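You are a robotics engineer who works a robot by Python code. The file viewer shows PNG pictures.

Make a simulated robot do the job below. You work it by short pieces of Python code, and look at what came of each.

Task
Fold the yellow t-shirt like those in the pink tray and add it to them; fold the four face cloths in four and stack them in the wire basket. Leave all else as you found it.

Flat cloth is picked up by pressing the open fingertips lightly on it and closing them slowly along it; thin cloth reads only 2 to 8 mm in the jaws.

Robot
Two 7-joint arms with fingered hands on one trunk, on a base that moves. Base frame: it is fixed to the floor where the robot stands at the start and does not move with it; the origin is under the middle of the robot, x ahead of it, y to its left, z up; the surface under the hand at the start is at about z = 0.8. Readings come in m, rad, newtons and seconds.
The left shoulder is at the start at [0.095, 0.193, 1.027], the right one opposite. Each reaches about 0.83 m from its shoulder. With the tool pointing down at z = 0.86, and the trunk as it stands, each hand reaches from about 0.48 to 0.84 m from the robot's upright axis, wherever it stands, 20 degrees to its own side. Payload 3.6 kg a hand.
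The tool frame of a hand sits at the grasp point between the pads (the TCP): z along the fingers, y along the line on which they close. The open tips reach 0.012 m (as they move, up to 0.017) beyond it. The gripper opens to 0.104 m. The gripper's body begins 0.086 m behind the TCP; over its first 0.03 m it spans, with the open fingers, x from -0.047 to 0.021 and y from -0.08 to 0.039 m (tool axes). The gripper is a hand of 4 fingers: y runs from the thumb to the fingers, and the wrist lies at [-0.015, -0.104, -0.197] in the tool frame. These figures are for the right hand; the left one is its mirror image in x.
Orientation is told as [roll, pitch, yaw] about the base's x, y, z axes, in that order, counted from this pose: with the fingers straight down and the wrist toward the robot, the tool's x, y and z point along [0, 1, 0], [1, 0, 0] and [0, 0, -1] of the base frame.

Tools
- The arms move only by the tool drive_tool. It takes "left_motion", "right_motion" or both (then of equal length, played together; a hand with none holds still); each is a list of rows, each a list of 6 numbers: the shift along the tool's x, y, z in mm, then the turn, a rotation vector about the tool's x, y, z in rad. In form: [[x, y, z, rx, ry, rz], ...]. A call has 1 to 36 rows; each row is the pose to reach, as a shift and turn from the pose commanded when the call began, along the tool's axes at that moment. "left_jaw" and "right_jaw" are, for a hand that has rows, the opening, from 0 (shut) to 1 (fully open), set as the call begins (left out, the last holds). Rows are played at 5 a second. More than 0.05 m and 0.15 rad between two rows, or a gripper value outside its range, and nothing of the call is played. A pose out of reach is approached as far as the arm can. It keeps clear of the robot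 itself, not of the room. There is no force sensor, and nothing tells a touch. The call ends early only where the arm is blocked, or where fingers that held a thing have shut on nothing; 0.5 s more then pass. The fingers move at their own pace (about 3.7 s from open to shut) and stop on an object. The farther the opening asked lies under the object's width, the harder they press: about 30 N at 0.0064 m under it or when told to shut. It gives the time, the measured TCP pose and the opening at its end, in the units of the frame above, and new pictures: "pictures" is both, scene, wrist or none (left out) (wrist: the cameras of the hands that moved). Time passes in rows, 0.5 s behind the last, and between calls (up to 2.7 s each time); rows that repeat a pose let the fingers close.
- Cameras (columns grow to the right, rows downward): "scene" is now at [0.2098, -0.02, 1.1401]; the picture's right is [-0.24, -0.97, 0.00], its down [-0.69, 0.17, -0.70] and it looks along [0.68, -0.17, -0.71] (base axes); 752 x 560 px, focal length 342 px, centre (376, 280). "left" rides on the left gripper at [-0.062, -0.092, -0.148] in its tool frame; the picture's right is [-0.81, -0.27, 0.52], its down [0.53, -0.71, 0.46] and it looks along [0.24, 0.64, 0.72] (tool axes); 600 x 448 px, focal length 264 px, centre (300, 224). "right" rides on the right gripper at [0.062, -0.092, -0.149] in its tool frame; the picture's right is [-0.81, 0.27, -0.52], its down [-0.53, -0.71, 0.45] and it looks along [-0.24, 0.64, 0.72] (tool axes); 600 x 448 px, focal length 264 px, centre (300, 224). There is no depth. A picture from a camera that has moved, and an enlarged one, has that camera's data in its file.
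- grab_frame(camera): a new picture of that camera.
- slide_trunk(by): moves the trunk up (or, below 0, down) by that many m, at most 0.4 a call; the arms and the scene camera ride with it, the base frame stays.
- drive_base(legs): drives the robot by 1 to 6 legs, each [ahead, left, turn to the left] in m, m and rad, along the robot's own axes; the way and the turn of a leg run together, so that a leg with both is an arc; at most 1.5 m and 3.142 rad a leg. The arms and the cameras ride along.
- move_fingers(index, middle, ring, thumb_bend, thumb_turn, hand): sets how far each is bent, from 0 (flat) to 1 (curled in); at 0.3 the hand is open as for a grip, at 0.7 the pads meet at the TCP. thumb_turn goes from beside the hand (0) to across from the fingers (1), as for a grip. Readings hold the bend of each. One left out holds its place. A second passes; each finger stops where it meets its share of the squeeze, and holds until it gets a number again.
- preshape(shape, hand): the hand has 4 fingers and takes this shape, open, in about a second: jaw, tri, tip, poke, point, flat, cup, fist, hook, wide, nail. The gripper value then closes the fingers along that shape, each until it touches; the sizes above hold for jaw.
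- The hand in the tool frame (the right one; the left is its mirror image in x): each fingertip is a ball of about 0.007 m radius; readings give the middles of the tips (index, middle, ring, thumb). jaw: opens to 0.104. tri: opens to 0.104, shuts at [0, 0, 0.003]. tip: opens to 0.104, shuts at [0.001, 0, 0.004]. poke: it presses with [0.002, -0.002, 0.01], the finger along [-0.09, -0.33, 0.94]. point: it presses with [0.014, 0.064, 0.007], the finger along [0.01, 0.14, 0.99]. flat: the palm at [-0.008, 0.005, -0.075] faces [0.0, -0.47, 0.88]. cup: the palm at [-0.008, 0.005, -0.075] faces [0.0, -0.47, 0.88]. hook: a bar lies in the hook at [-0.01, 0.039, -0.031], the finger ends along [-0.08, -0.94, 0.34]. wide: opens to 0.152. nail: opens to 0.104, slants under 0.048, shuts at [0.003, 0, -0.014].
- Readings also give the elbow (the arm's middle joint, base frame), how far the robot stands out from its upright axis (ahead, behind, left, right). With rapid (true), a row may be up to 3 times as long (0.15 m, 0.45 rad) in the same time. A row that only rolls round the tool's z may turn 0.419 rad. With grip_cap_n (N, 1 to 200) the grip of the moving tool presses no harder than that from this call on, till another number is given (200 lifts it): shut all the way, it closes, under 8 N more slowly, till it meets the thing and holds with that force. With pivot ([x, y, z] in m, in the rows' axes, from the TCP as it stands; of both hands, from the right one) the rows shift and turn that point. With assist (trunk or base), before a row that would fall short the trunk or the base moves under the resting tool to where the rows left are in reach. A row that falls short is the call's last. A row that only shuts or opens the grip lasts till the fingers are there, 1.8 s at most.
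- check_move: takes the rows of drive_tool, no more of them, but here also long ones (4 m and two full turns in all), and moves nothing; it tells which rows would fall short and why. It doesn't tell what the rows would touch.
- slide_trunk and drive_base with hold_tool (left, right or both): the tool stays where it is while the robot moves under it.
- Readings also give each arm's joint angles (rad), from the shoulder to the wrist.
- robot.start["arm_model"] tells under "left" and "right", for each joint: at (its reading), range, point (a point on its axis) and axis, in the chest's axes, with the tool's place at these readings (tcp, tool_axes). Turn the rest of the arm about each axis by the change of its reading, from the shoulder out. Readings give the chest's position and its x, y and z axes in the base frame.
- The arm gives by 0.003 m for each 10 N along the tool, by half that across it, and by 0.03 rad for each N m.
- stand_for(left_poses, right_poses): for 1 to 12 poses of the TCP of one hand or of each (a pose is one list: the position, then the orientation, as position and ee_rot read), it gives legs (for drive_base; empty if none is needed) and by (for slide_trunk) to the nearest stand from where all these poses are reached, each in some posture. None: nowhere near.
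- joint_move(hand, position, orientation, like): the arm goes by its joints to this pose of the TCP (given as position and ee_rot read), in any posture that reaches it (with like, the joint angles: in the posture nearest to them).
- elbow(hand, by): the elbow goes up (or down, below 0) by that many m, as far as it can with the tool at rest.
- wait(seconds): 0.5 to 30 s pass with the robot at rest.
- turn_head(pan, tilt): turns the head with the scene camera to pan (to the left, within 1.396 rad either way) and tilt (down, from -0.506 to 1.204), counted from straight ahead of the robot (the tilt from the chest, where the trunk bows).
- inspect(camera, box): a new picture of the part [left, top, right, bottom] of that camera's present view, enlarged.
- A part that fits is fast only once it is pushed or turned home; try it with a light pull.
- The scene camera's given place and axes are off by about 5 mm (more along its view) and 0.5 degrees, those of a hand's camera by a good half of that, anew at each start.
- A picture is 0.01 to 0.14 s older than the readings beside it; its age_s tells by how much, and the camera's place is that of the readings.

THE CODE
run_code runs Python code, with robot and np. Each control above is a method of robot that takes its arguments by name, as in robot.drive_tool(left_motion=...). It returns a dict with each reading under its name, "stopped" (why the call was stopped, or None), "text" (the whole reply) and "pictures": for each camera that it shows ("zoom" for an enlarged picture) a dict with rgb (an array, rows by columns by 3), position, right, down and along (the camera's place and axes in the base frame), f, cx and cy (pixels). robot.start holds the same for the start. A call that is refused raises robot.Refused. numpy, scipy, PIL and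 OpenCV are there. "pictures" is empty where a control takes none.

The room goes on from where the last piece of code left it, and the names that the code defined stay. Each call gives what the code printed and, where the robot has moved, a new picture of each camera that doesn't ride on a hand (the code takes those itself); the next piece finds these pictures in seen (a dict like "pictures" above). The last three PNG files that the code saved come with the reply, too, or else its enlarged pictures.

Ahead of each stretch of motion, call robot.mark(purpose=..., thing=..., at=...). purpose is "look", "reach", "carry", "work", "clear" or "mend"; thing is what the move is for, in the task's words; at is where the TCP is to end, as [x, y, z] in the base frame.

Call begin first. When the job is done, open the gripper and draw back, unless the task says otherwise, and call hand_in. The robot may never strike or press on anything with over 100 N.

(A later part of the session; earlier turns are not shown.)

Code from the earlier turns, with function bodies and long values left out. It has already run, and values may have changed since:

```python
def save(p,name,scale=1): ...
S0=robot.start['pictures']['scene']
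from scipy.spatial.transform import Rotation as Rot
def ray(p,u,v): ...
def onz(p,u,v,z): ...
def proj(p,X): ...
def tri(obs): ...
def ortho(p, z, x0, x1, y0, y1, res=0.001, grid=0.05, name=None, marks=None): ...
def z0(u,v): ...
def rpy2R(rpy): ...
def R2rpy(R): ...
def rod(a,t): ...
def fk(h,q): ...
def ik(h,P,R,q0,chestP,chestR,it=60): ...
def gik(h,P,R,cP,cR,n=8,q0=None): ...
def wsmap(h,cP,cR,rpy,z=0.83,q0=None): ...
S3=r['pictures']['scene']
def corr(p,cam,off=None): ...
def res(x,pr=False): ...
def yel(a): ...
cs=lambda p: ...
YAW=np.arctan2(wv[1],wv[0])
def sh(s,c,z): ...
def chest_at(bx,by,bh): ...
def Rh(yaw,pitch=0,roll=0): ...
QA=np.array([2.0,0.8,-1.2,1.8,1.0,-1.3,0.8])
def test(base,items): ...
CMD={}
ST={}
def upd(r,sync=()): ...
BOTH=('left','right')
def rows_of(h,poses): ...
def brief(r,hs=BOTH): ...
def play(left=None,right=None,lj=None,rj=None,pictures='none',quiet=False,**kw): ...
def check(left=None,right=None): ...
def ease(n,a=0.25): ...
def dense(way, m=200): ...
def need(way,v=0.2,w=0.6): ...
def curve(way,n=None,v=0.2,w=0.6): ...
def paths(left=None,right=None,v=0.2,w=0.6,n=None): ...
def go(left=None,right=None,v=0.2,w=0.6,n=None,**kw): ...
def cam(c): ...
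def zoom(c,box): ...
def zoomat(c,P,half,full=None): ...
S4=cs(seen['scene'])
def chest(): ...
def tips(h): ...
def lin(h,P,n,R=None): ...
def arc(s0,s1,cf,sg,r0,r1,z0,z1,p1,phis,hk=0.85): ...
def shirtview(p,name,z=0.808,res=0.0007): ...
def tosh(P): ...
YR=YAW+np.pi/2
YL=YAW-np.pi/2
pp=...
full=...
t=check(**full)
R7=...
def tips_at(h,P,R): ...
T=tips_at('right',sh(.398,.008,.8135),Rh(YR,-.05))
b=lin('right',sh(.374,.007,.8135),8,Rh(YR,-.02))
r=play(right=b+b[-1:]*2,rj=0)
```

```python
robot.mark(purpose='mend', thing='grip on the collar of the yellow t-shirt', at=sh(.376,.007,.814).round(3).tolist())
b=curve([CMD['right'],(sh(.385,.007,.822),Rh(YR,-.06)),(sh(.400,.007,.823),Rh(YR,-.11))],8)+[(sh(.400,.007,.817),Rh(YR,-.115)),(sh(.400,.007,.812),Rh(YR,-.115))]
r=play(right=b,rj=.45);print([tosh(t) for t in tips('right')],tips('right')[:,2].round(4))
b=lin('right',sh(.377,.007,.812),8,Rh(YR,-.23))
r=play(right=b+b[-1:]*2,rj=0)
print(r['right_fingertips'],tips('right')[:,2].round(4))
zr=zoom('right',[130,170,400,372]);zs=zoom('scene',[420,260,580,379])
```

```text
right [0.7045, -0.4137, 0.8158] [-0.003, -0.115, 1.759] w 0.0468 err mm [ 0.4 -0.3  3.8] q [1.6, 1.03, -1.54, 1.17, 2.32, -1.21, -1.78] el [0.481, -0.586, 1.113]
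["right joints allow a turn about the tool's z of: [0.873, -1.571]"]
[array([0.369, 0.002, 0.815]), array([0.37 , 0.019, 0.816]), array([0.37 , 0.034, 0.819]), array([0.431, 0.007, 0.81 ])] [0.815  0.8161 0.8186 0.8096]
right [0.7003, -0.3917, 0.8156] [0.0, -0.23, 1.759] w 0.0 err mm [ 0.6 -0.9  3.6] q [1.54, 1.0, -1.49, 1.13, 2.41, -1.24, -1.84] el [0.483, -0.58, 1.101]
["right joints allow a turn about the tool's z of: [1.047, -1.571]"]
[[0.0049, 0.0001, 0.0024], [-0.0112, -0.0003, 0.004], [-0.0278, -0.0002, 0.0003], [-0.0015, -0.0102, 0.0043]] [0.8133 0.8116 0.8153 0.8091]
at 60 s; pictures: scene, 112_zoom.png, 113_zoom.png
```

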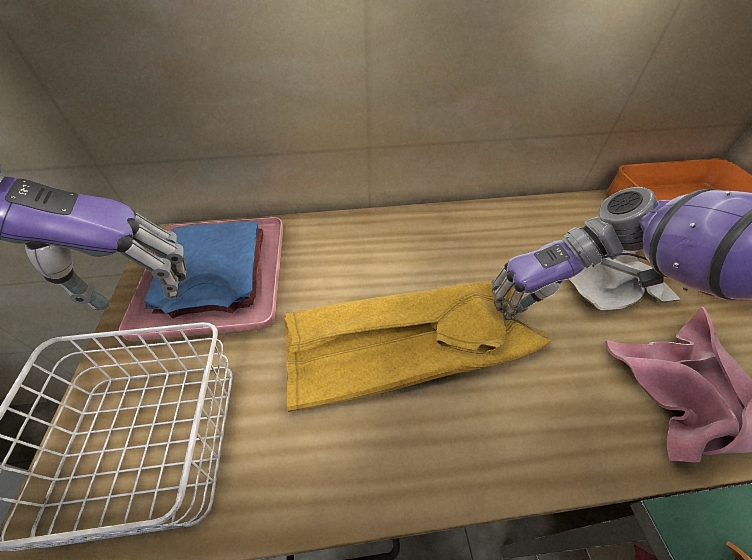

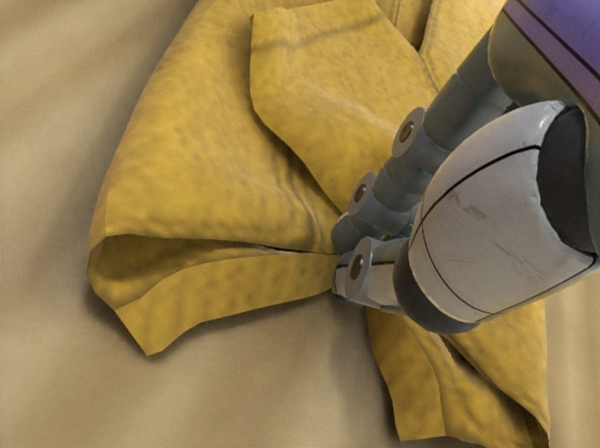

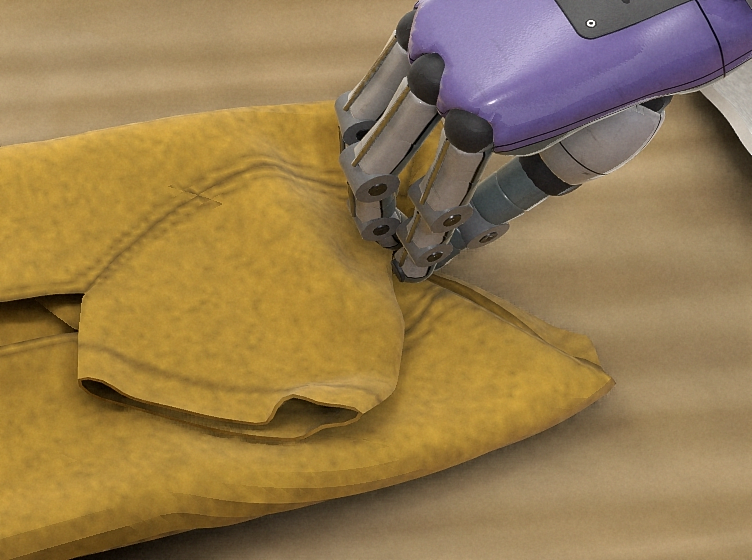

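```python
robot.mark(purpose='work', thing='yellow t-shirt', at=sh(.12,.005,.835).round(3).tolist())
pp=paths(right=[(sh(.40,.006,.835),Rh(YR,-.3)),(sh(.44,.005,.865),Rh(YR,-.35)),(sh(.43,.005,.90),Rh(YR,-.25))],v=0.12)
check(**pp)
r=play(**pp)
save(cam('right'),'r0.png',1.5);zs=zoom('scene',[260,200,620,468]);save(zs,'s0.png',1.3);save(zoom('left',[230,60,430,280]),'l0.png',1.3)
```

```text
check: every row is in reach
right fingertips at the last pose, as now bent (base frame): [[0.701, -0.445, 0.897], [0.717, -0.44, 0.896], [0.735, -0.438, 0.9], [0.709, -0.451, 0.894]]
right [0.7072, -0.4431, 0.9001] [-0.002, -0.25, 1.759] w 0.0 err mm [-0.6  0.1  0.1] q [1.68, 1.11, -1.46, 1.12, 2.42, -1.44, -1.79] el [0.47, -0.6021, 1.138]
["right joints allow a turn about the tool's z of: [1.222, -1.396]"]
at 62 s; pictures: scene, r0.png, s0.png, l0.png
```

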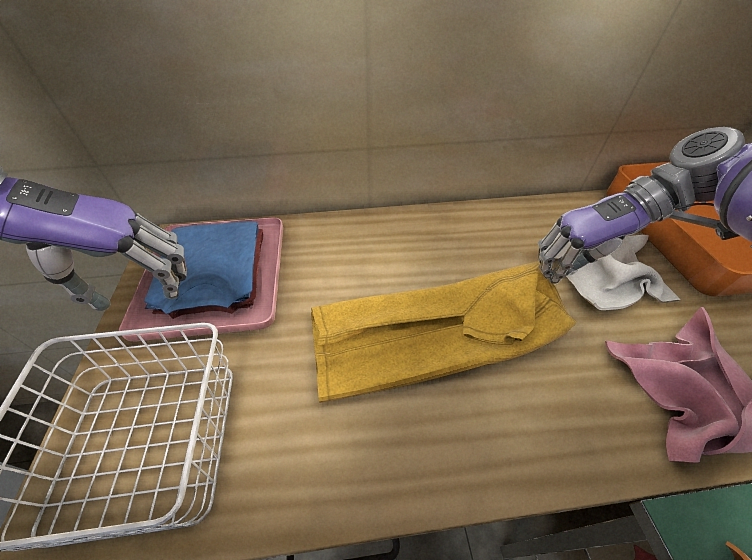

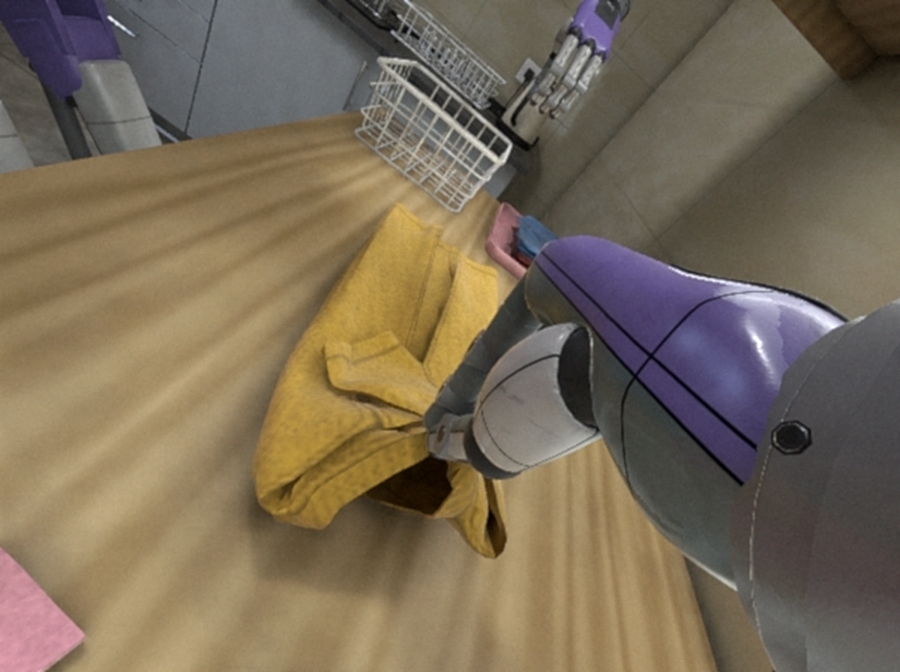

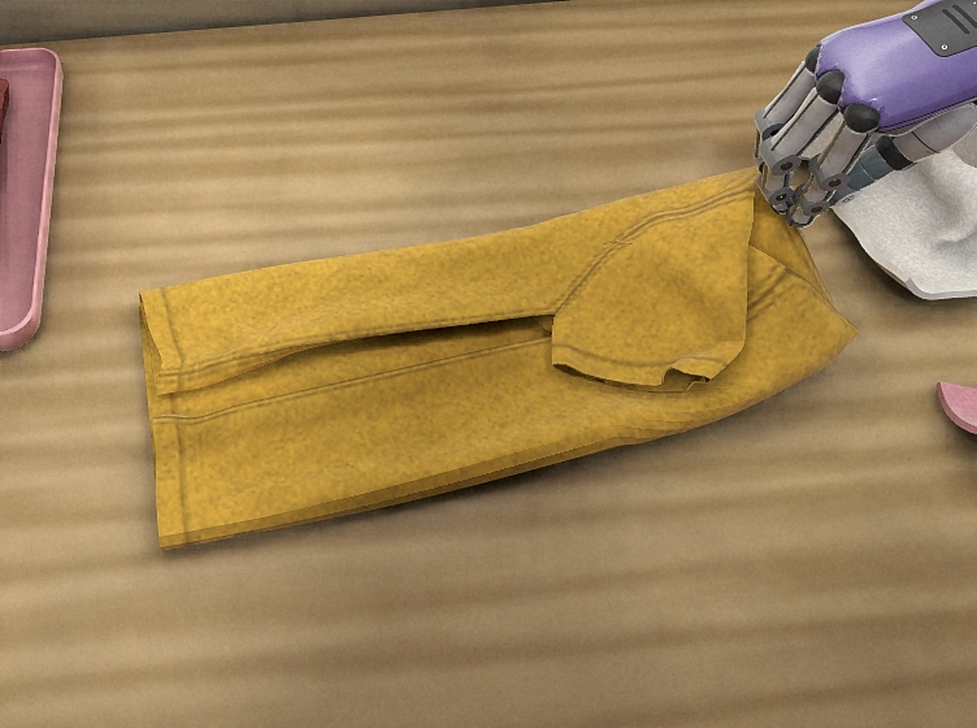

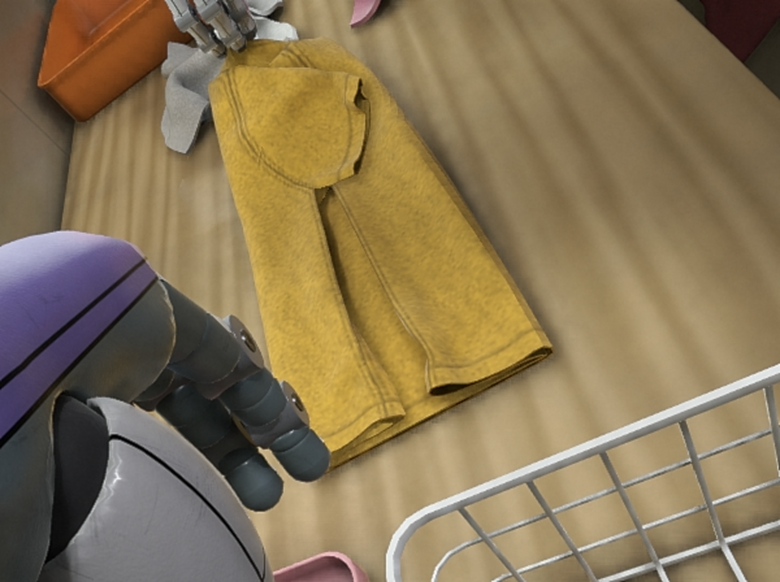

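```python
pp=paths(right=[(sh(.37,.005,.955),Rh(YR,-.1)),(sh(.29,.004,.982),Rh(YR,.1)),(sh(.22,.003,.975),Rh(YR,.3))],v=0.15)
r=play(**pp)
save(cam('right'),'r0.png',1.5);zs=zoom('scene',[260,170,620,438]);save(zs,'s0.png',1.3);save(zoom('left',[200,20,450,280]),'l0.png',1.3)
```

```text
right [0.6653, -0.2375, 0.9752] [-0.003, 0.295, 1.758] w 0.0 err mm [-0.6 -0.1  0.2] q [2.08, 0.8, -1.62, 1.8, 1.81, -1.26, -0.65] el [0.542, -0.527, 1.201]
["right joints allow a turn about the tool's z of: [3.491, -2.618]"]
at 66 s; pictures: scene, r0.png, s0.png, l0.png
```

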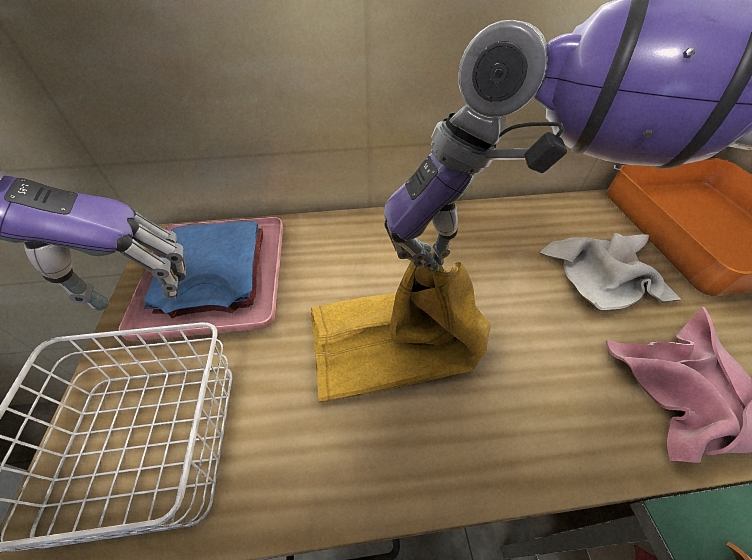

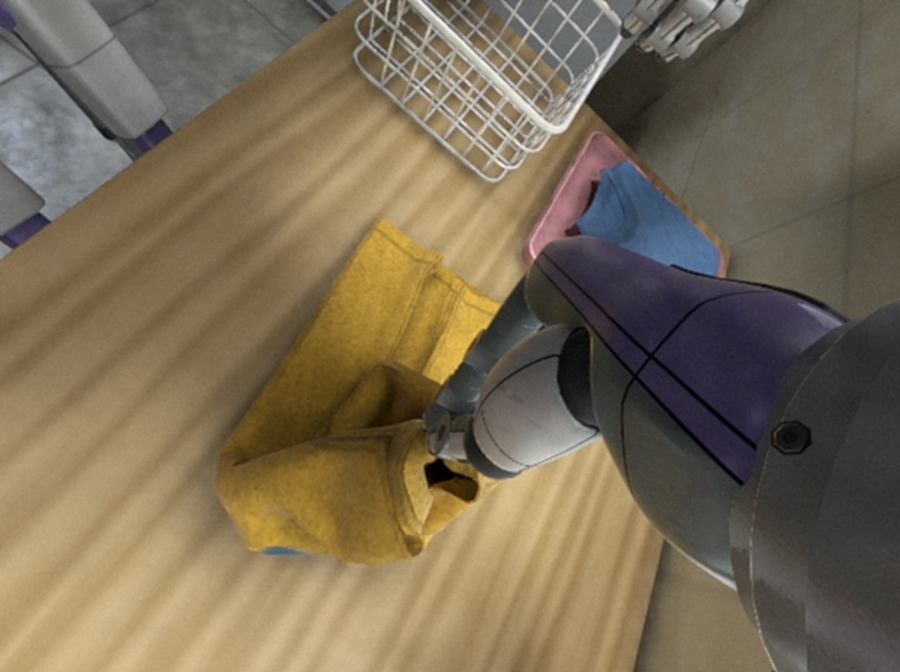

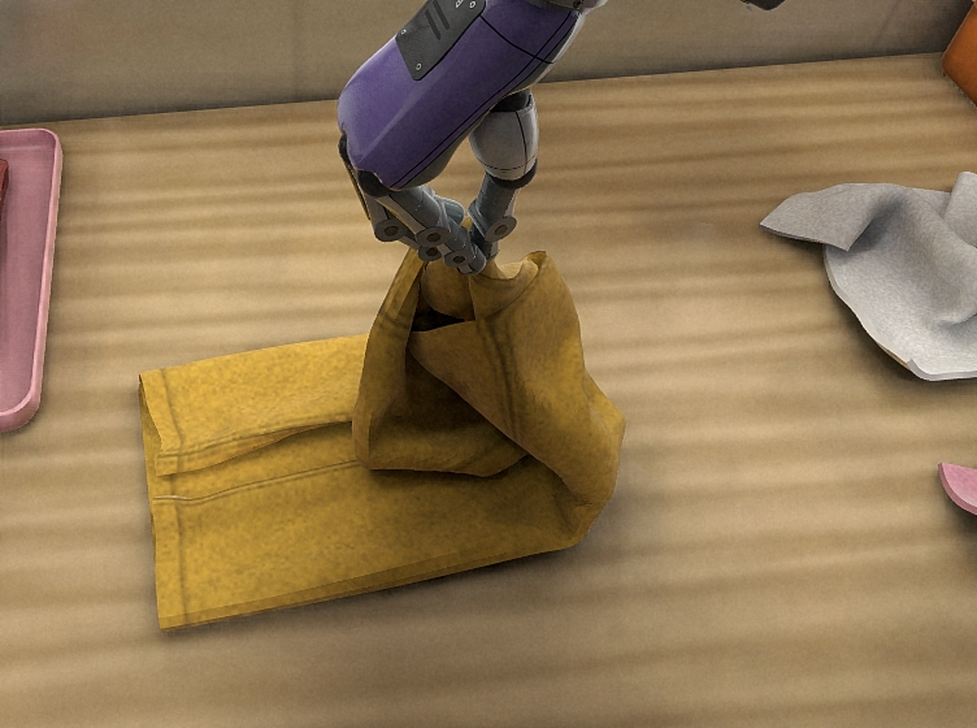

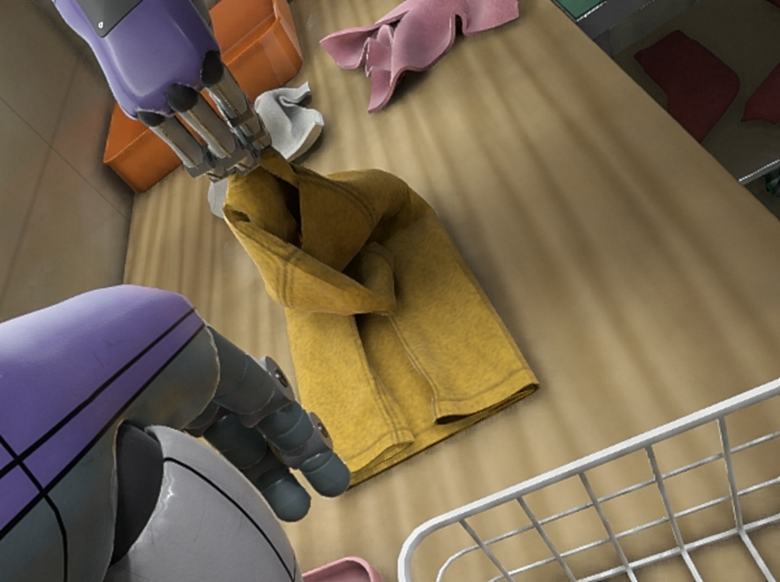

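```python
robot.mark(purpose='mend', thing='yellow t-shirt', at=sh(.465,.004,.818).round(3).tolist())
pp=paths(right=[(sh(.29,.004,.984),Rh(YR,.1)),(sh(.37,.005,.957),Rh(YR,-.1)),(sh(.43,.005,.90),Rh(YR,-.25)),(sh(.458,.004,.85),Rh(YR,-.35)),(sh(.466,.004,.822),Rh(YR,-.35))],v=0.15)
check(**pp)
r=play(**pp)
save(cam('right'),'r0.png',1.5);zs=zoom('scene',[280,200,640,468]);save(zs,'s0.png',1.3);save(zoom('left',[200,20,450,280]),'l0.png',1.3)
```

```text
check: every row is in reach
right fingertips at the last pose, as now bent (base frame): [[0.71, -0.479, 0.819], [0.723, -0.474, 0.818], [0.74, -0.474, 0.822], [0.717, -0.484, 0.817]]
right [0.7133, -0.4785, 0.8221] [-0.002, -0.353, 1.759] w 0.0 err mm [-0.4  0.3  0.1] q [1.52, 0.82, -1.4, 0.43, 2.48, -1.71, -2.16] el [0.511, -0.537, 1.081]
["right joints allow a turn about the tool's z of: [1.396, 0.0]"]
at 69 s; pictures: scene, r0.png, s0.png, l0.png
```

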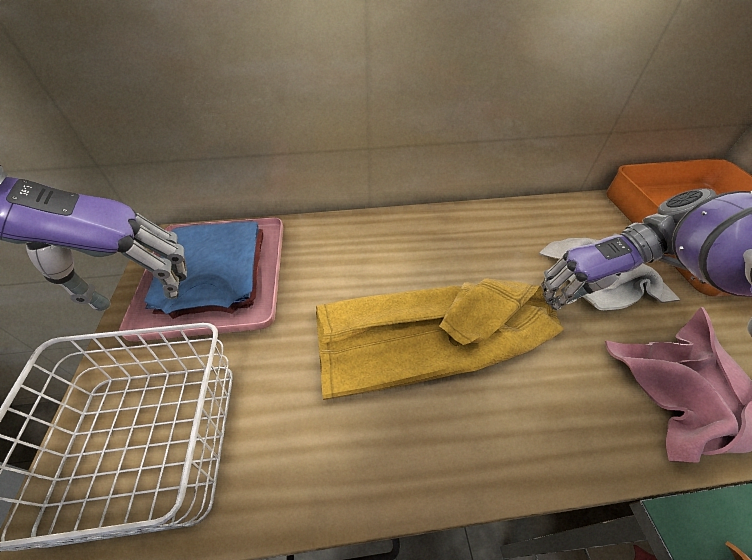

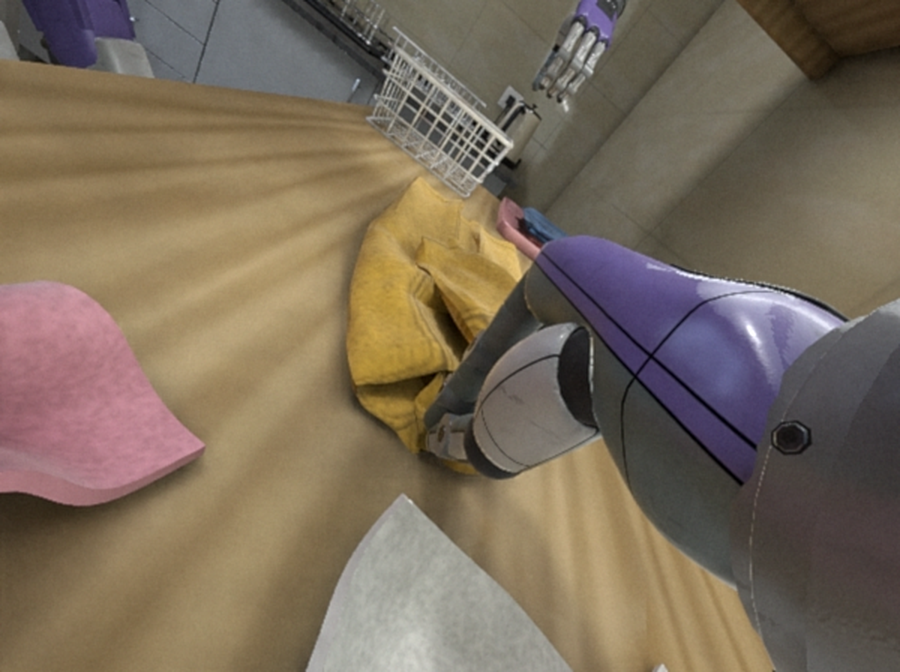

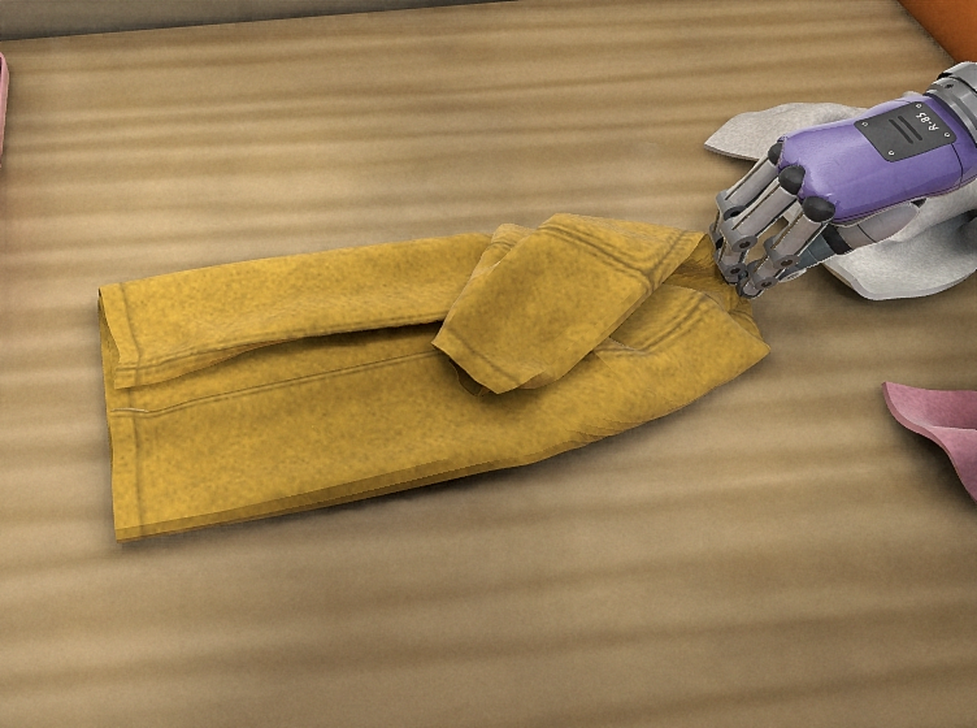

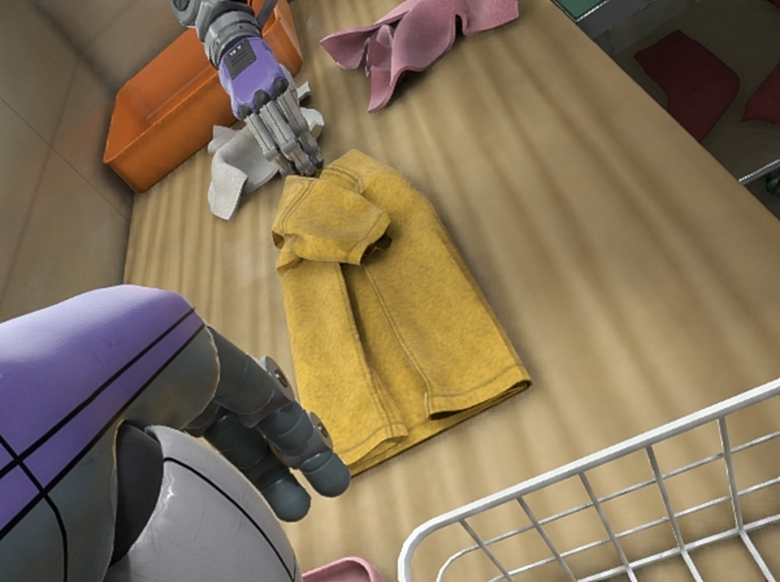

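```python
robot.mark(purpose='clear', thing='yellow t-shirt', at=sh(.46,.0,.92).round(3).tolist())
b=curve([CMD['right'],(sh(.462,.004,.826),Rh(YR,-.1))],6)
b+=curve([b[-1],(sh(.465,.0,.86),Rh(YR-.1,0)),(sh(.47,-.01,.93),Rh(YR-.4,0.0))],6)
r=play(right=b,rj=.33)
R8=zoom('right',[60,130,420,400]);save(R8,'r0.png',1.5);zs=zoom('scene',[400,230,620,394]);save(zs,'s0.png',1.3)
def shirtview(p,name,z=0.808,res=0.0007,s0=0.06):
    mk=[sh(s0+s,c,0) for s in np.arange(0,0.45,0.04) for c in(-.0875,.0875)]
    ortho(p,z,0.48,0.92,-0.6,0.0,res=res,name=name,marks=mk)
shirtview(zoom('scene',[280,200,640,468]),'o0.png',res=0.0006)
```

```text
right [0.7, -0.4849, 0.9304] [0.002, 0.002, 1.358] w 0.0324 err mm [-0.7  0.5  0.4] q [1.78, 1.36, -1.47, 1.5, 2.14, -1.16, -1.24] el [0.412, -0.643, 1.17]
["right joints allow a turn about the tool's z of: [3.665, -2.094]"]
at 72 s; pictures: scene, r0.png, s0.png, o0.png
```

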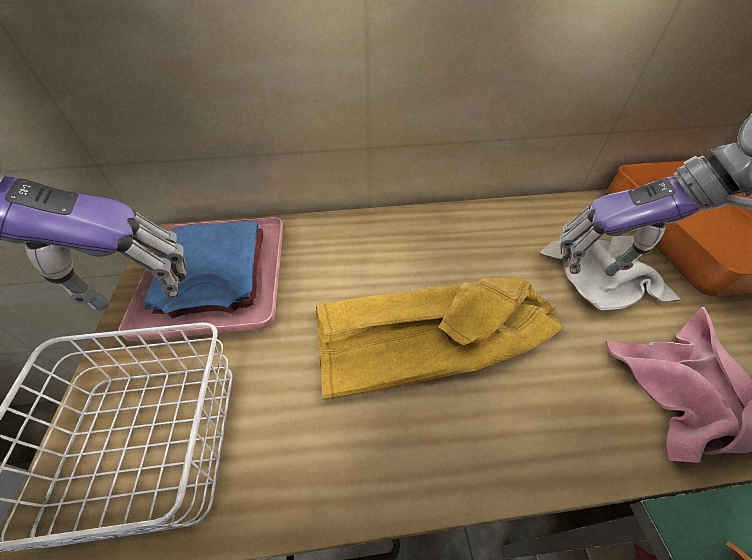

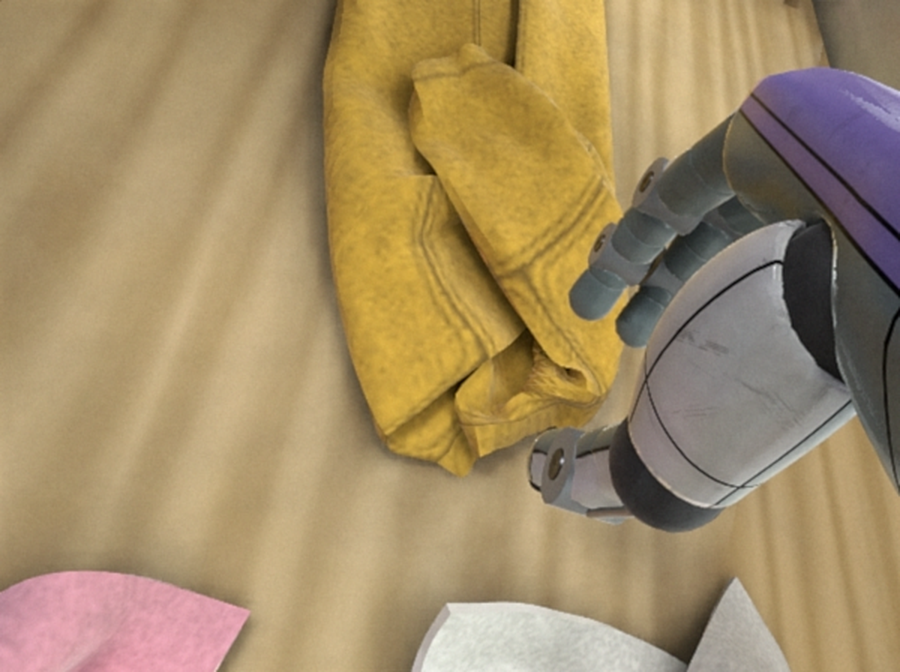

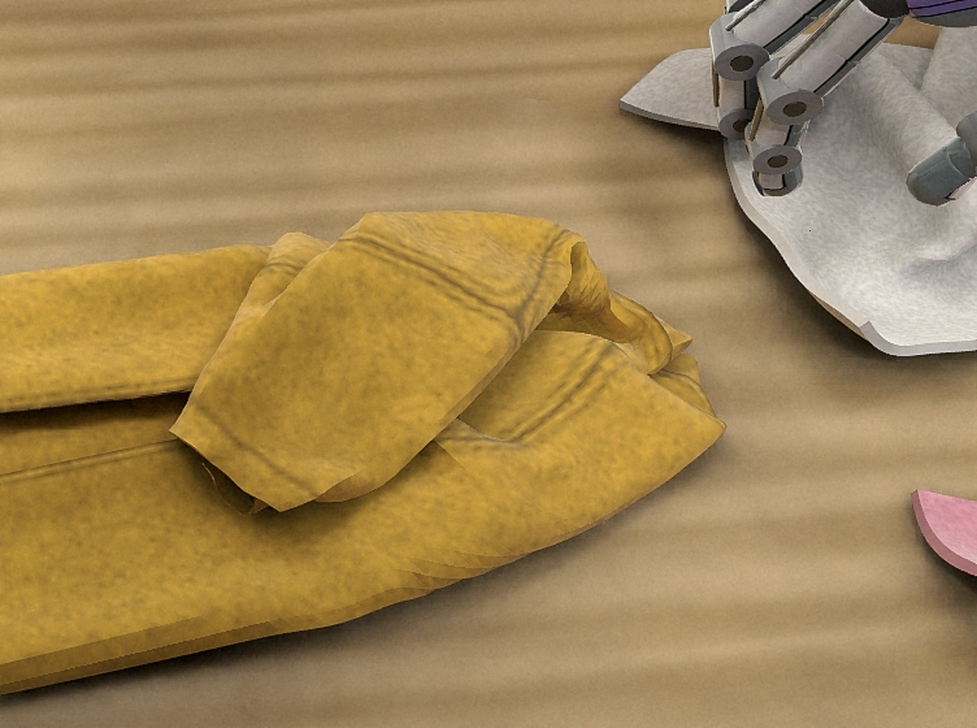

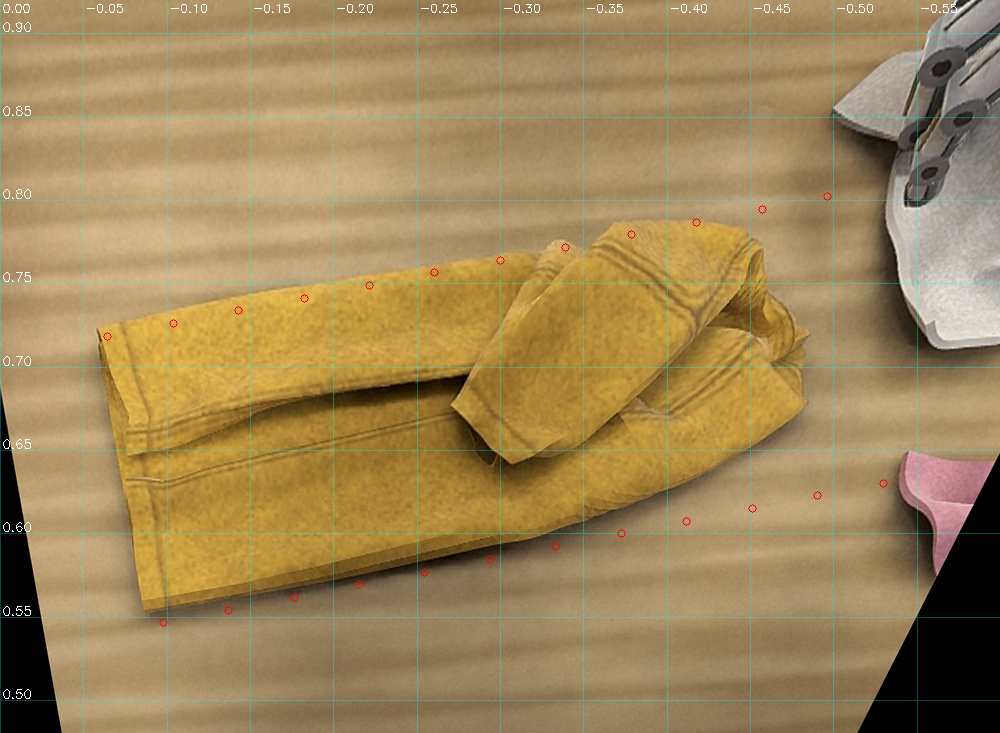

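```python
print('shelf corner',tri([(cs(S0),479/2,1025/2),(cs(S3),254,357)]))
print('shelf edge z?',[onz(cs(S3),470,236,z).round(2) for z in(0.15,0.25)])
print('handle',tri([(cs(S0),755/2,862/2),(cs(S3),335,279),(S4,295,477)]),tri([(cs(S0),950/2,785/2),(cs(S3),402,241),(S4,383,464)]))
zs=zoom('scene',[425,265,535,347]);save(zs,'s0.png',1.2)
zr=zoom('right',[190,130,330,235]);save(zr,'r0.png',1.5)
zl=zoom('left',[270,75,370,150]);save(zl,'l0.png',1.5)
```

```text
shelf corner (array([0.44920365, 0.25536746, 0.18475412]), [0.0013, 0.0013])
shelf edge z? [array([ 0.54, -0.6 ,  0.15]), array([ 0.5 , -0.55,  0.25])]
handle (array([ 0.36550172, -0.05429258,  0.7180636 ]), [0.0013, 0.0045, 0.0033]) (array([ 0.38078283, -0.18892409,  0.72138101]), [0.0009, 0.0016, 0.0016])
at 72 s; pictures: s0.png, r0.png, l0.png
```

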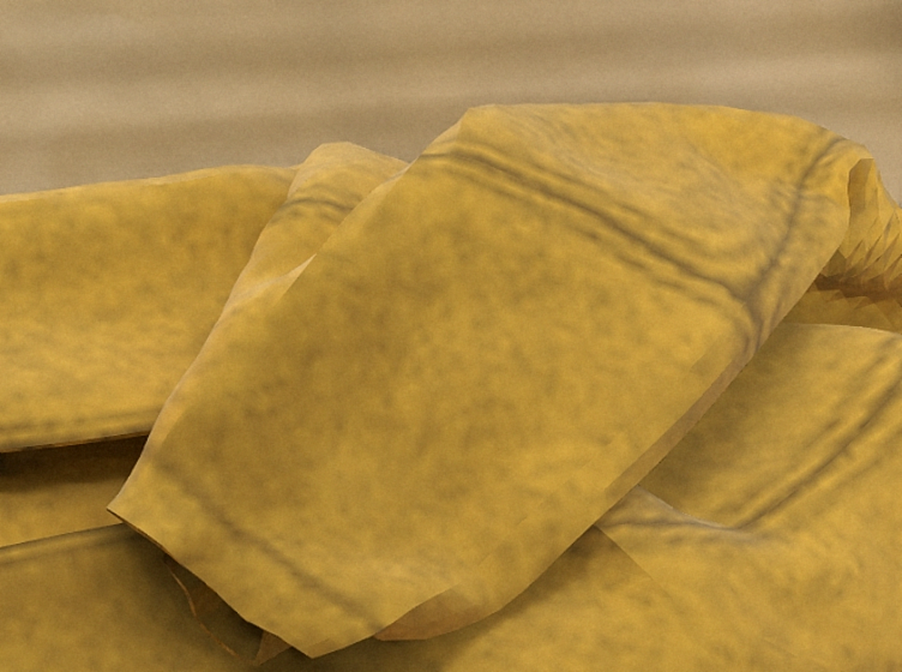

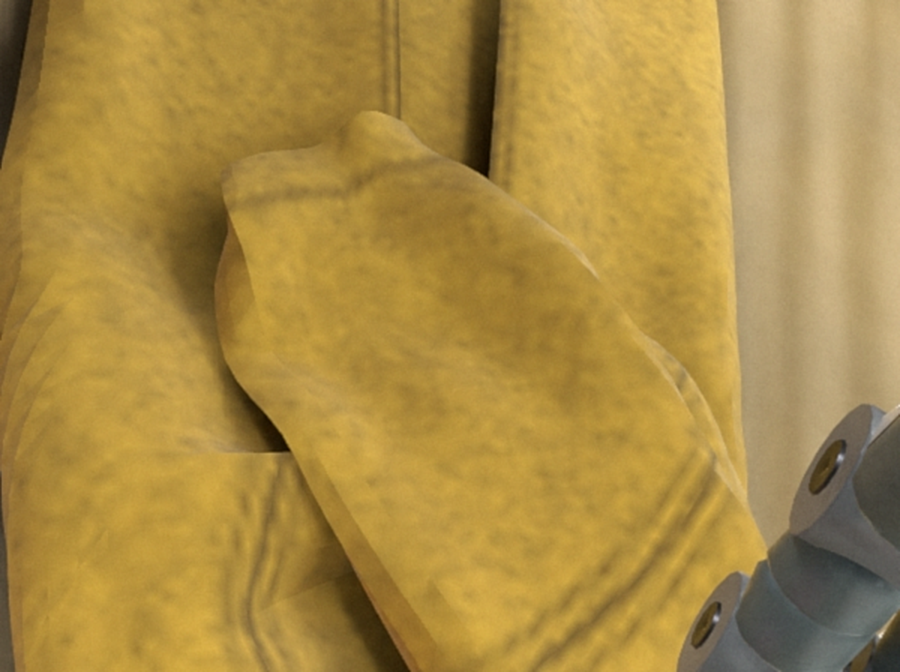

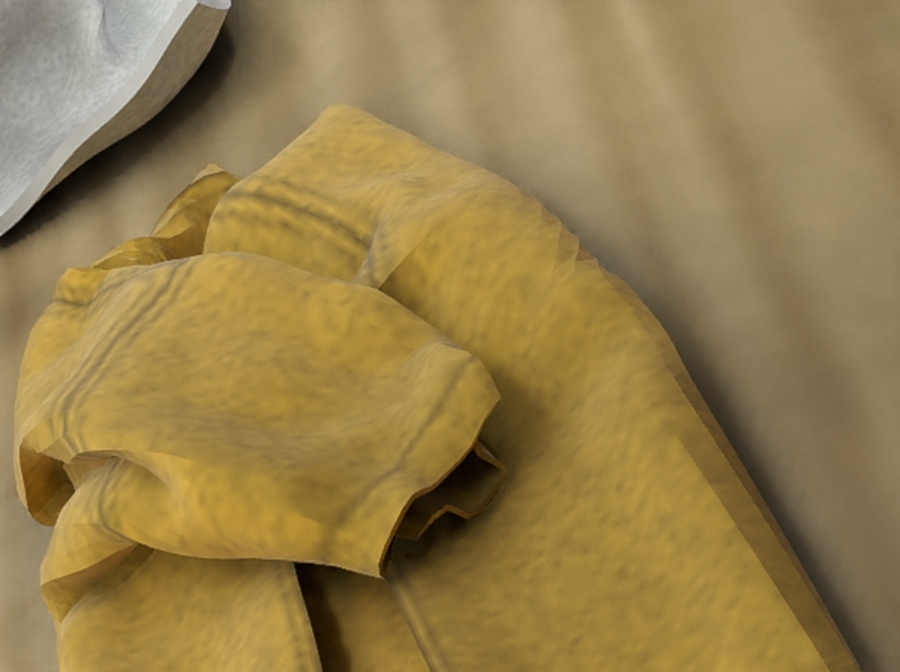

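```python
for a,b in [((108,509),(381,577)),((313,657),(500,398)),((253,665),(507,472)),((755,315),(205,262)),((597,527),(378,289))]:
    X,e=tri([(zs,a[0]/1.2,a[1]/1.2),(zl,b[0]/1.5,b[1]/1.5)]);print(X.round(3),tosh(X),e)
def test(base,items,n=4):
    cp,cr=chest_at(*base);out=[]
    for h,P,R in items:
        best=None
        for q0 in [QA,[2.4,0.6,-1.6,1.8,2.0,-1.2,-1.0],[1.6,0.6,-1.6,1.8,-0.5,-1.4,2.0]]:
            q,e,el=ik(h,P,R,q0,cp,cr,60)
            if best is None or e<best[1]:best=(q,e)
            if e<1e-3:break
        out.append('%s %s'%(h[0],'ok%.1f'%best[0][3] if best[1]<1e-3 else 'X%.3f'%best[1]))
    return ' | '.join(out)
it=[('left',[0.655,-0.305,0.828],Rh(-0.7)),('left',sh(.39,.22,.825),Rh(YAW-.3,-0.2)),('left',sh(.385,-.04,.83),Rh(YAW-.3)),('right',[0.74,-0.33,0.825],Rh(YAW)),('right',sh(.39,-.21,.825),Rh(YAW,0.3)),('right',sh(.385,.06,.825),Rh(YAW))]
for b in [(0.18,-.18,.14),(0.2,-.24,-.1),(0.18,-.24,-.3),(0.2,-.22,-.3),(0.18,-.23,-.45)]: print(b,test(b,it))
```

```text
[ 0.669 -0.268  0.819] [ 0.25  -0.     0.819] [0.0006, 0.0006]
[ 0.633 -0.303  0.823] [ 0.278 -0.042  0.823] [0.0002, 0.0002]
[ 0.638 -0.294  0.81 ] [ 0.271 -0.035  0.81 ] [0.0003, 0.0003]
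[ 0.707 -0.405  0.832] [0.393 0.011 0.832] [0.0009, 0.0009]
[ 0.66  -0.363  0.826] [ 0.342 -0.027  0.826] [0.0004, 0.0004]
(0.18, -0.18, 0.14) l ok1.5 | l X0.093 | l X0.039 | r ok1.8 | r ok2.5 | r ok1.8
(0.2, -0.24, -0.1) l ok1.9 | l ok0.5 | l ok1.6 | r ok1.7 | r ok2.5 | r ok1.7
(0.18, -0.24, -0.3) l ok2.0 | l ok0.8 | l ok1.7 | r ok1.4 | r ok2.3 | r ok1.4
(0.2, -0.22, -0.3) l ok2.1 | l ok0.9 | l ok1.7 | r ok1.5 | r ok2.3 | r ok1.5
(0.18, -0.23, -0.45) l ok2.1 | l ok1.0 | l ok1.8 | r ok1.3 | r ok2.2 | r ok1.2
at 72 s; pictures: none, as the robot has not moved
```

```python
def base_to(x,y,th,**kw):
    bx,by,bh=ST['robot x, y, heading'];d=th-bh
    v=Rot.from_euler('z',-(bh+d/2)).apply([x-bx,y-by,0])
    k=(d/2)/np.sin(d/2) if abs(d)>1e-6 else 1
    r=upd(robot.drive_base(legs=[[float(v[0]*k),float(v[1]*k),float(d)]],**kw),BOTH)
    print('base',r['robot x, y, heading'],r['stopped']);brief(r)
    extra=[l for l in r['text'].split('\n') if not any(l.startswith(k) for k in('t:','left_','right_','trunk','robot x','stands','chest','head'))]
    if extra:print(extra)
    return r
robot.mark(purpose='mend', thing='sleeves of the yellow t-shirt', at=[0.646,-0.307,0.82])
r=base_to(0.19,-0.22,-0.3)
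```

```text
base [0.1898, -0.2205, -0.309] None
left [0.6843, -0.1434, 1.0011] [0.0, -0.002, -1.728] w 0.0554 err mm [0. 0. 0.] q [1.91, 1.22, -1.4, 1.86, 2.02, -1.19, -0.86] el [0.523, 0.173, 1.179]
right [0.5206, -0.7195, 0.9303] [0.002, 0.0, 0.908] w 0.0324 err mm [0. 0. 0.] q [1.78, 1.35, -1.47, 1.5, 2.14, -1.16, -1.25] el [0.192, -0.736, 1.1699]
at 74 s; pictures: scene
```

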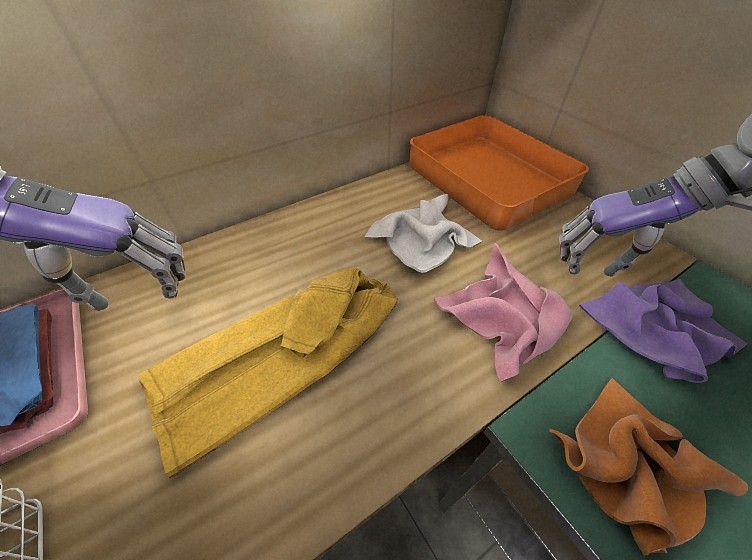

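```python
S9=cs(seen['scene'])
C9={k:zoom('scene',b) for k,b in dict(white=[355,180,495,284],pink=[410,235,610,384],purple=[570,260,752,396],orange=[520,370,752,560]).items()}
G=np.array([0.648,-0.306]);yl=-0.89
pp=paths(left=[([0.655,-0.27,0.90],Rh(-1.1)),([*G,0.85],Rh(yl))],right=[([0.54,-0.60,0.93],Rh(0.5)),([0.56,-0.52,0.93],Rh(0.3))])
t=check(**pp)
if 'short' not in t:
    r=play(**pp,lj=.36)
    zl=zoom('left',[200,170,460,364]);zs=zoomat('scene',[0.66,-0.32,0.82],70)
    T=tips_at('left',[*G,0.82],Rh(yl))
    ortho(cam('left'),0.818,0.56,0.78,-0.44,-0.2,res=0.0003,name='o0.png',marks=T);save(zl,'l0.png',1.3);save(zs,'s0.png')
```

```text
check: every row is in reach
left fingertips at the last pose, as now bent (base frame): [[0.666, -0.337, 0.846], [0.679, -0.327, 0.846], [0.692, -0.317, 0.85], [0.625, -0.278, 0.847]]
right fingertips at the last pose, as now bent (base frame): [[0.581, -0.508, 0.926], [0.586, -0.524, 0.926], [0.592, -0.54, 0.93], [0.536, -0.528, 0.927]]
left [0.6481, -0.3068, 0.85] [0.0, 0.0, -0.887] w 0.0367 err mm [ 0.1 -0.8  0. ] q [1.61, 0.79, -1.58, 2.08, 0.67, -1.0, 0.91] el [0.581, 0.069, 1.093]
right [0.5599, -0.5202, 0.9302] [-0.003, 0.002, 0.297] w 0.0324 err mm [-0.1 -0.2  0.2] q [1.8, 1.23, -1.55, 2.25, 1.06, -0.9, 0.56] el [0.232, -0.733, 1.161]
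["left joints allow a turn about the tool's z of: [3.491, -2.269]", "right joints allow a turn about the tool's z of: [2.269, -3.491]"]
at 76 s; pictures: scene, o0.png, l0.png, s0.png
```

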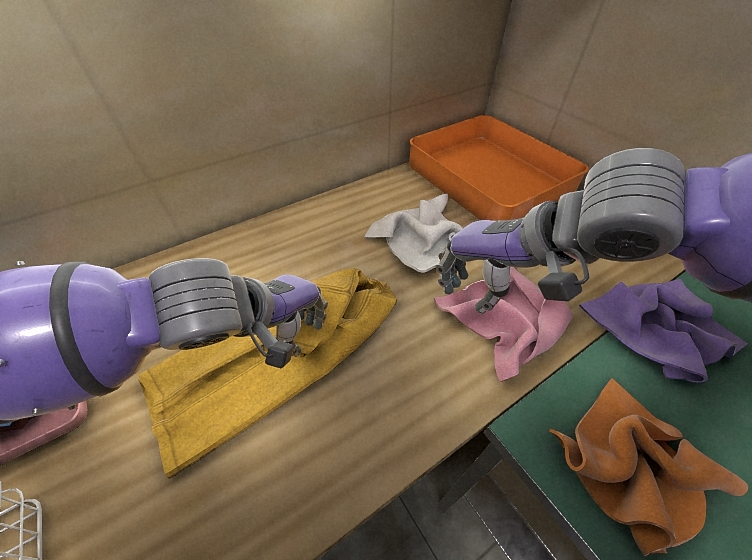

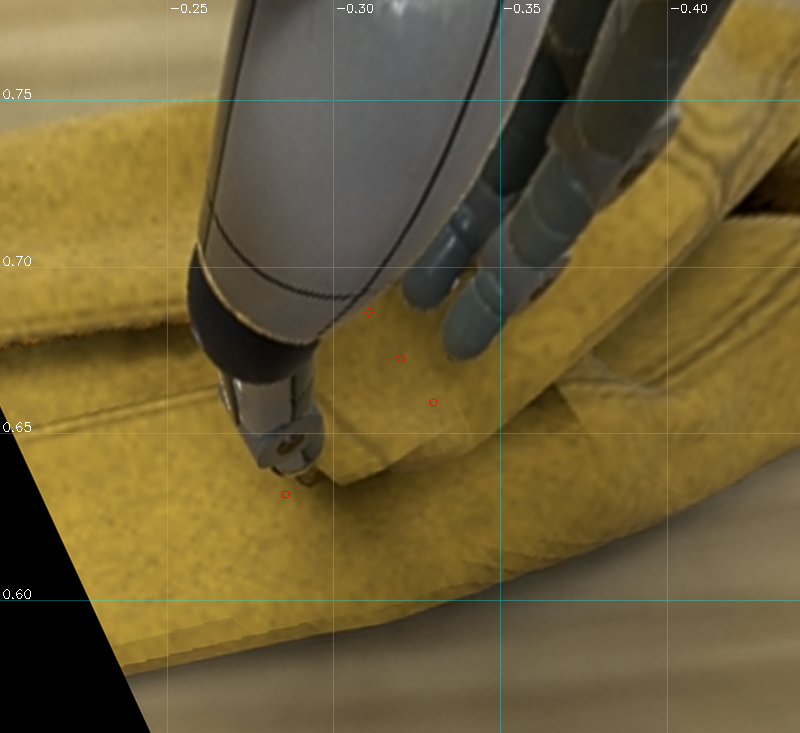

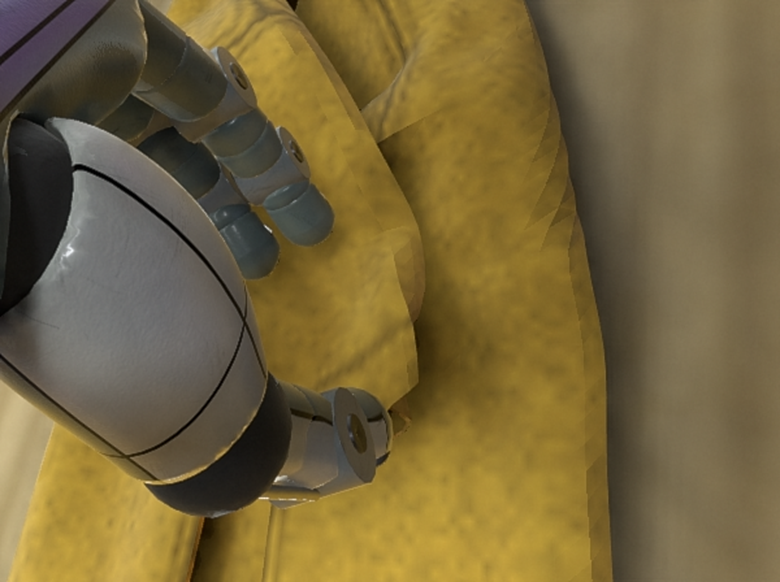

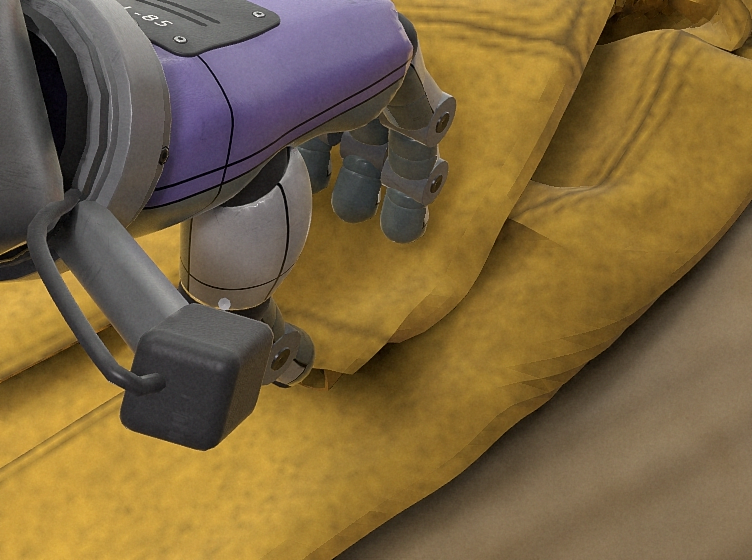

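```python
ax=np.array([np.cos(yl),np.sin(yl)])
G=np.array([0.648,-0.307])
r=go(left=[([*G,0.819],Rh(yl))],v=0.06,quiet=True)
a=lin('left',[*(G+0.006*ax),0.819],6)
r=play(left=a+a[-1:]*2,lj=0)
r=go(left=[([0.665,-0.32,0.86],Rh(-0.8)),([0.71,-0.335,0.91],Rh(-0.55))],v=0.12)
save(cam('left'),'l0.png',1.3);zs=zoomat('scene',[0.70,-0.36,0.82],110);save(zs,'s0.png');save(zoomat('right',[0.70,-0.36,0.84],130),'r0.png',1.4)
```

```text
["left joints allow a turn about the tool's z of: [3.491, -2.269]"]
left [0.6523, -0.3113, 0.8191] [0.0, 0.0, -0.888] w 0.0 err mm [0.5 0.4 0.1] q [1.55, 0.76, -1.59, 2.0, 0.61, -0.95, 0.9] el [0.577, 0.062, 1.076]
["left joints allow a turn about the tool's z of: [3.491, -2.269]"]
left [0.7104, -0.335, 0.9103] [0.0, 0.004, -0.553] w 0.0 err mm [0.4 0.  0.3] q [1.71, 0.64, -1.45, 1.92, 0.74, -1.27, 1.11] el [0.603, 0.021, 1.11]
["left joints allow a turn about the tool's z of: [3.316, -2.269]"]
at 83 s; pictures: scene, l0.png, s0.png, r0.png
```

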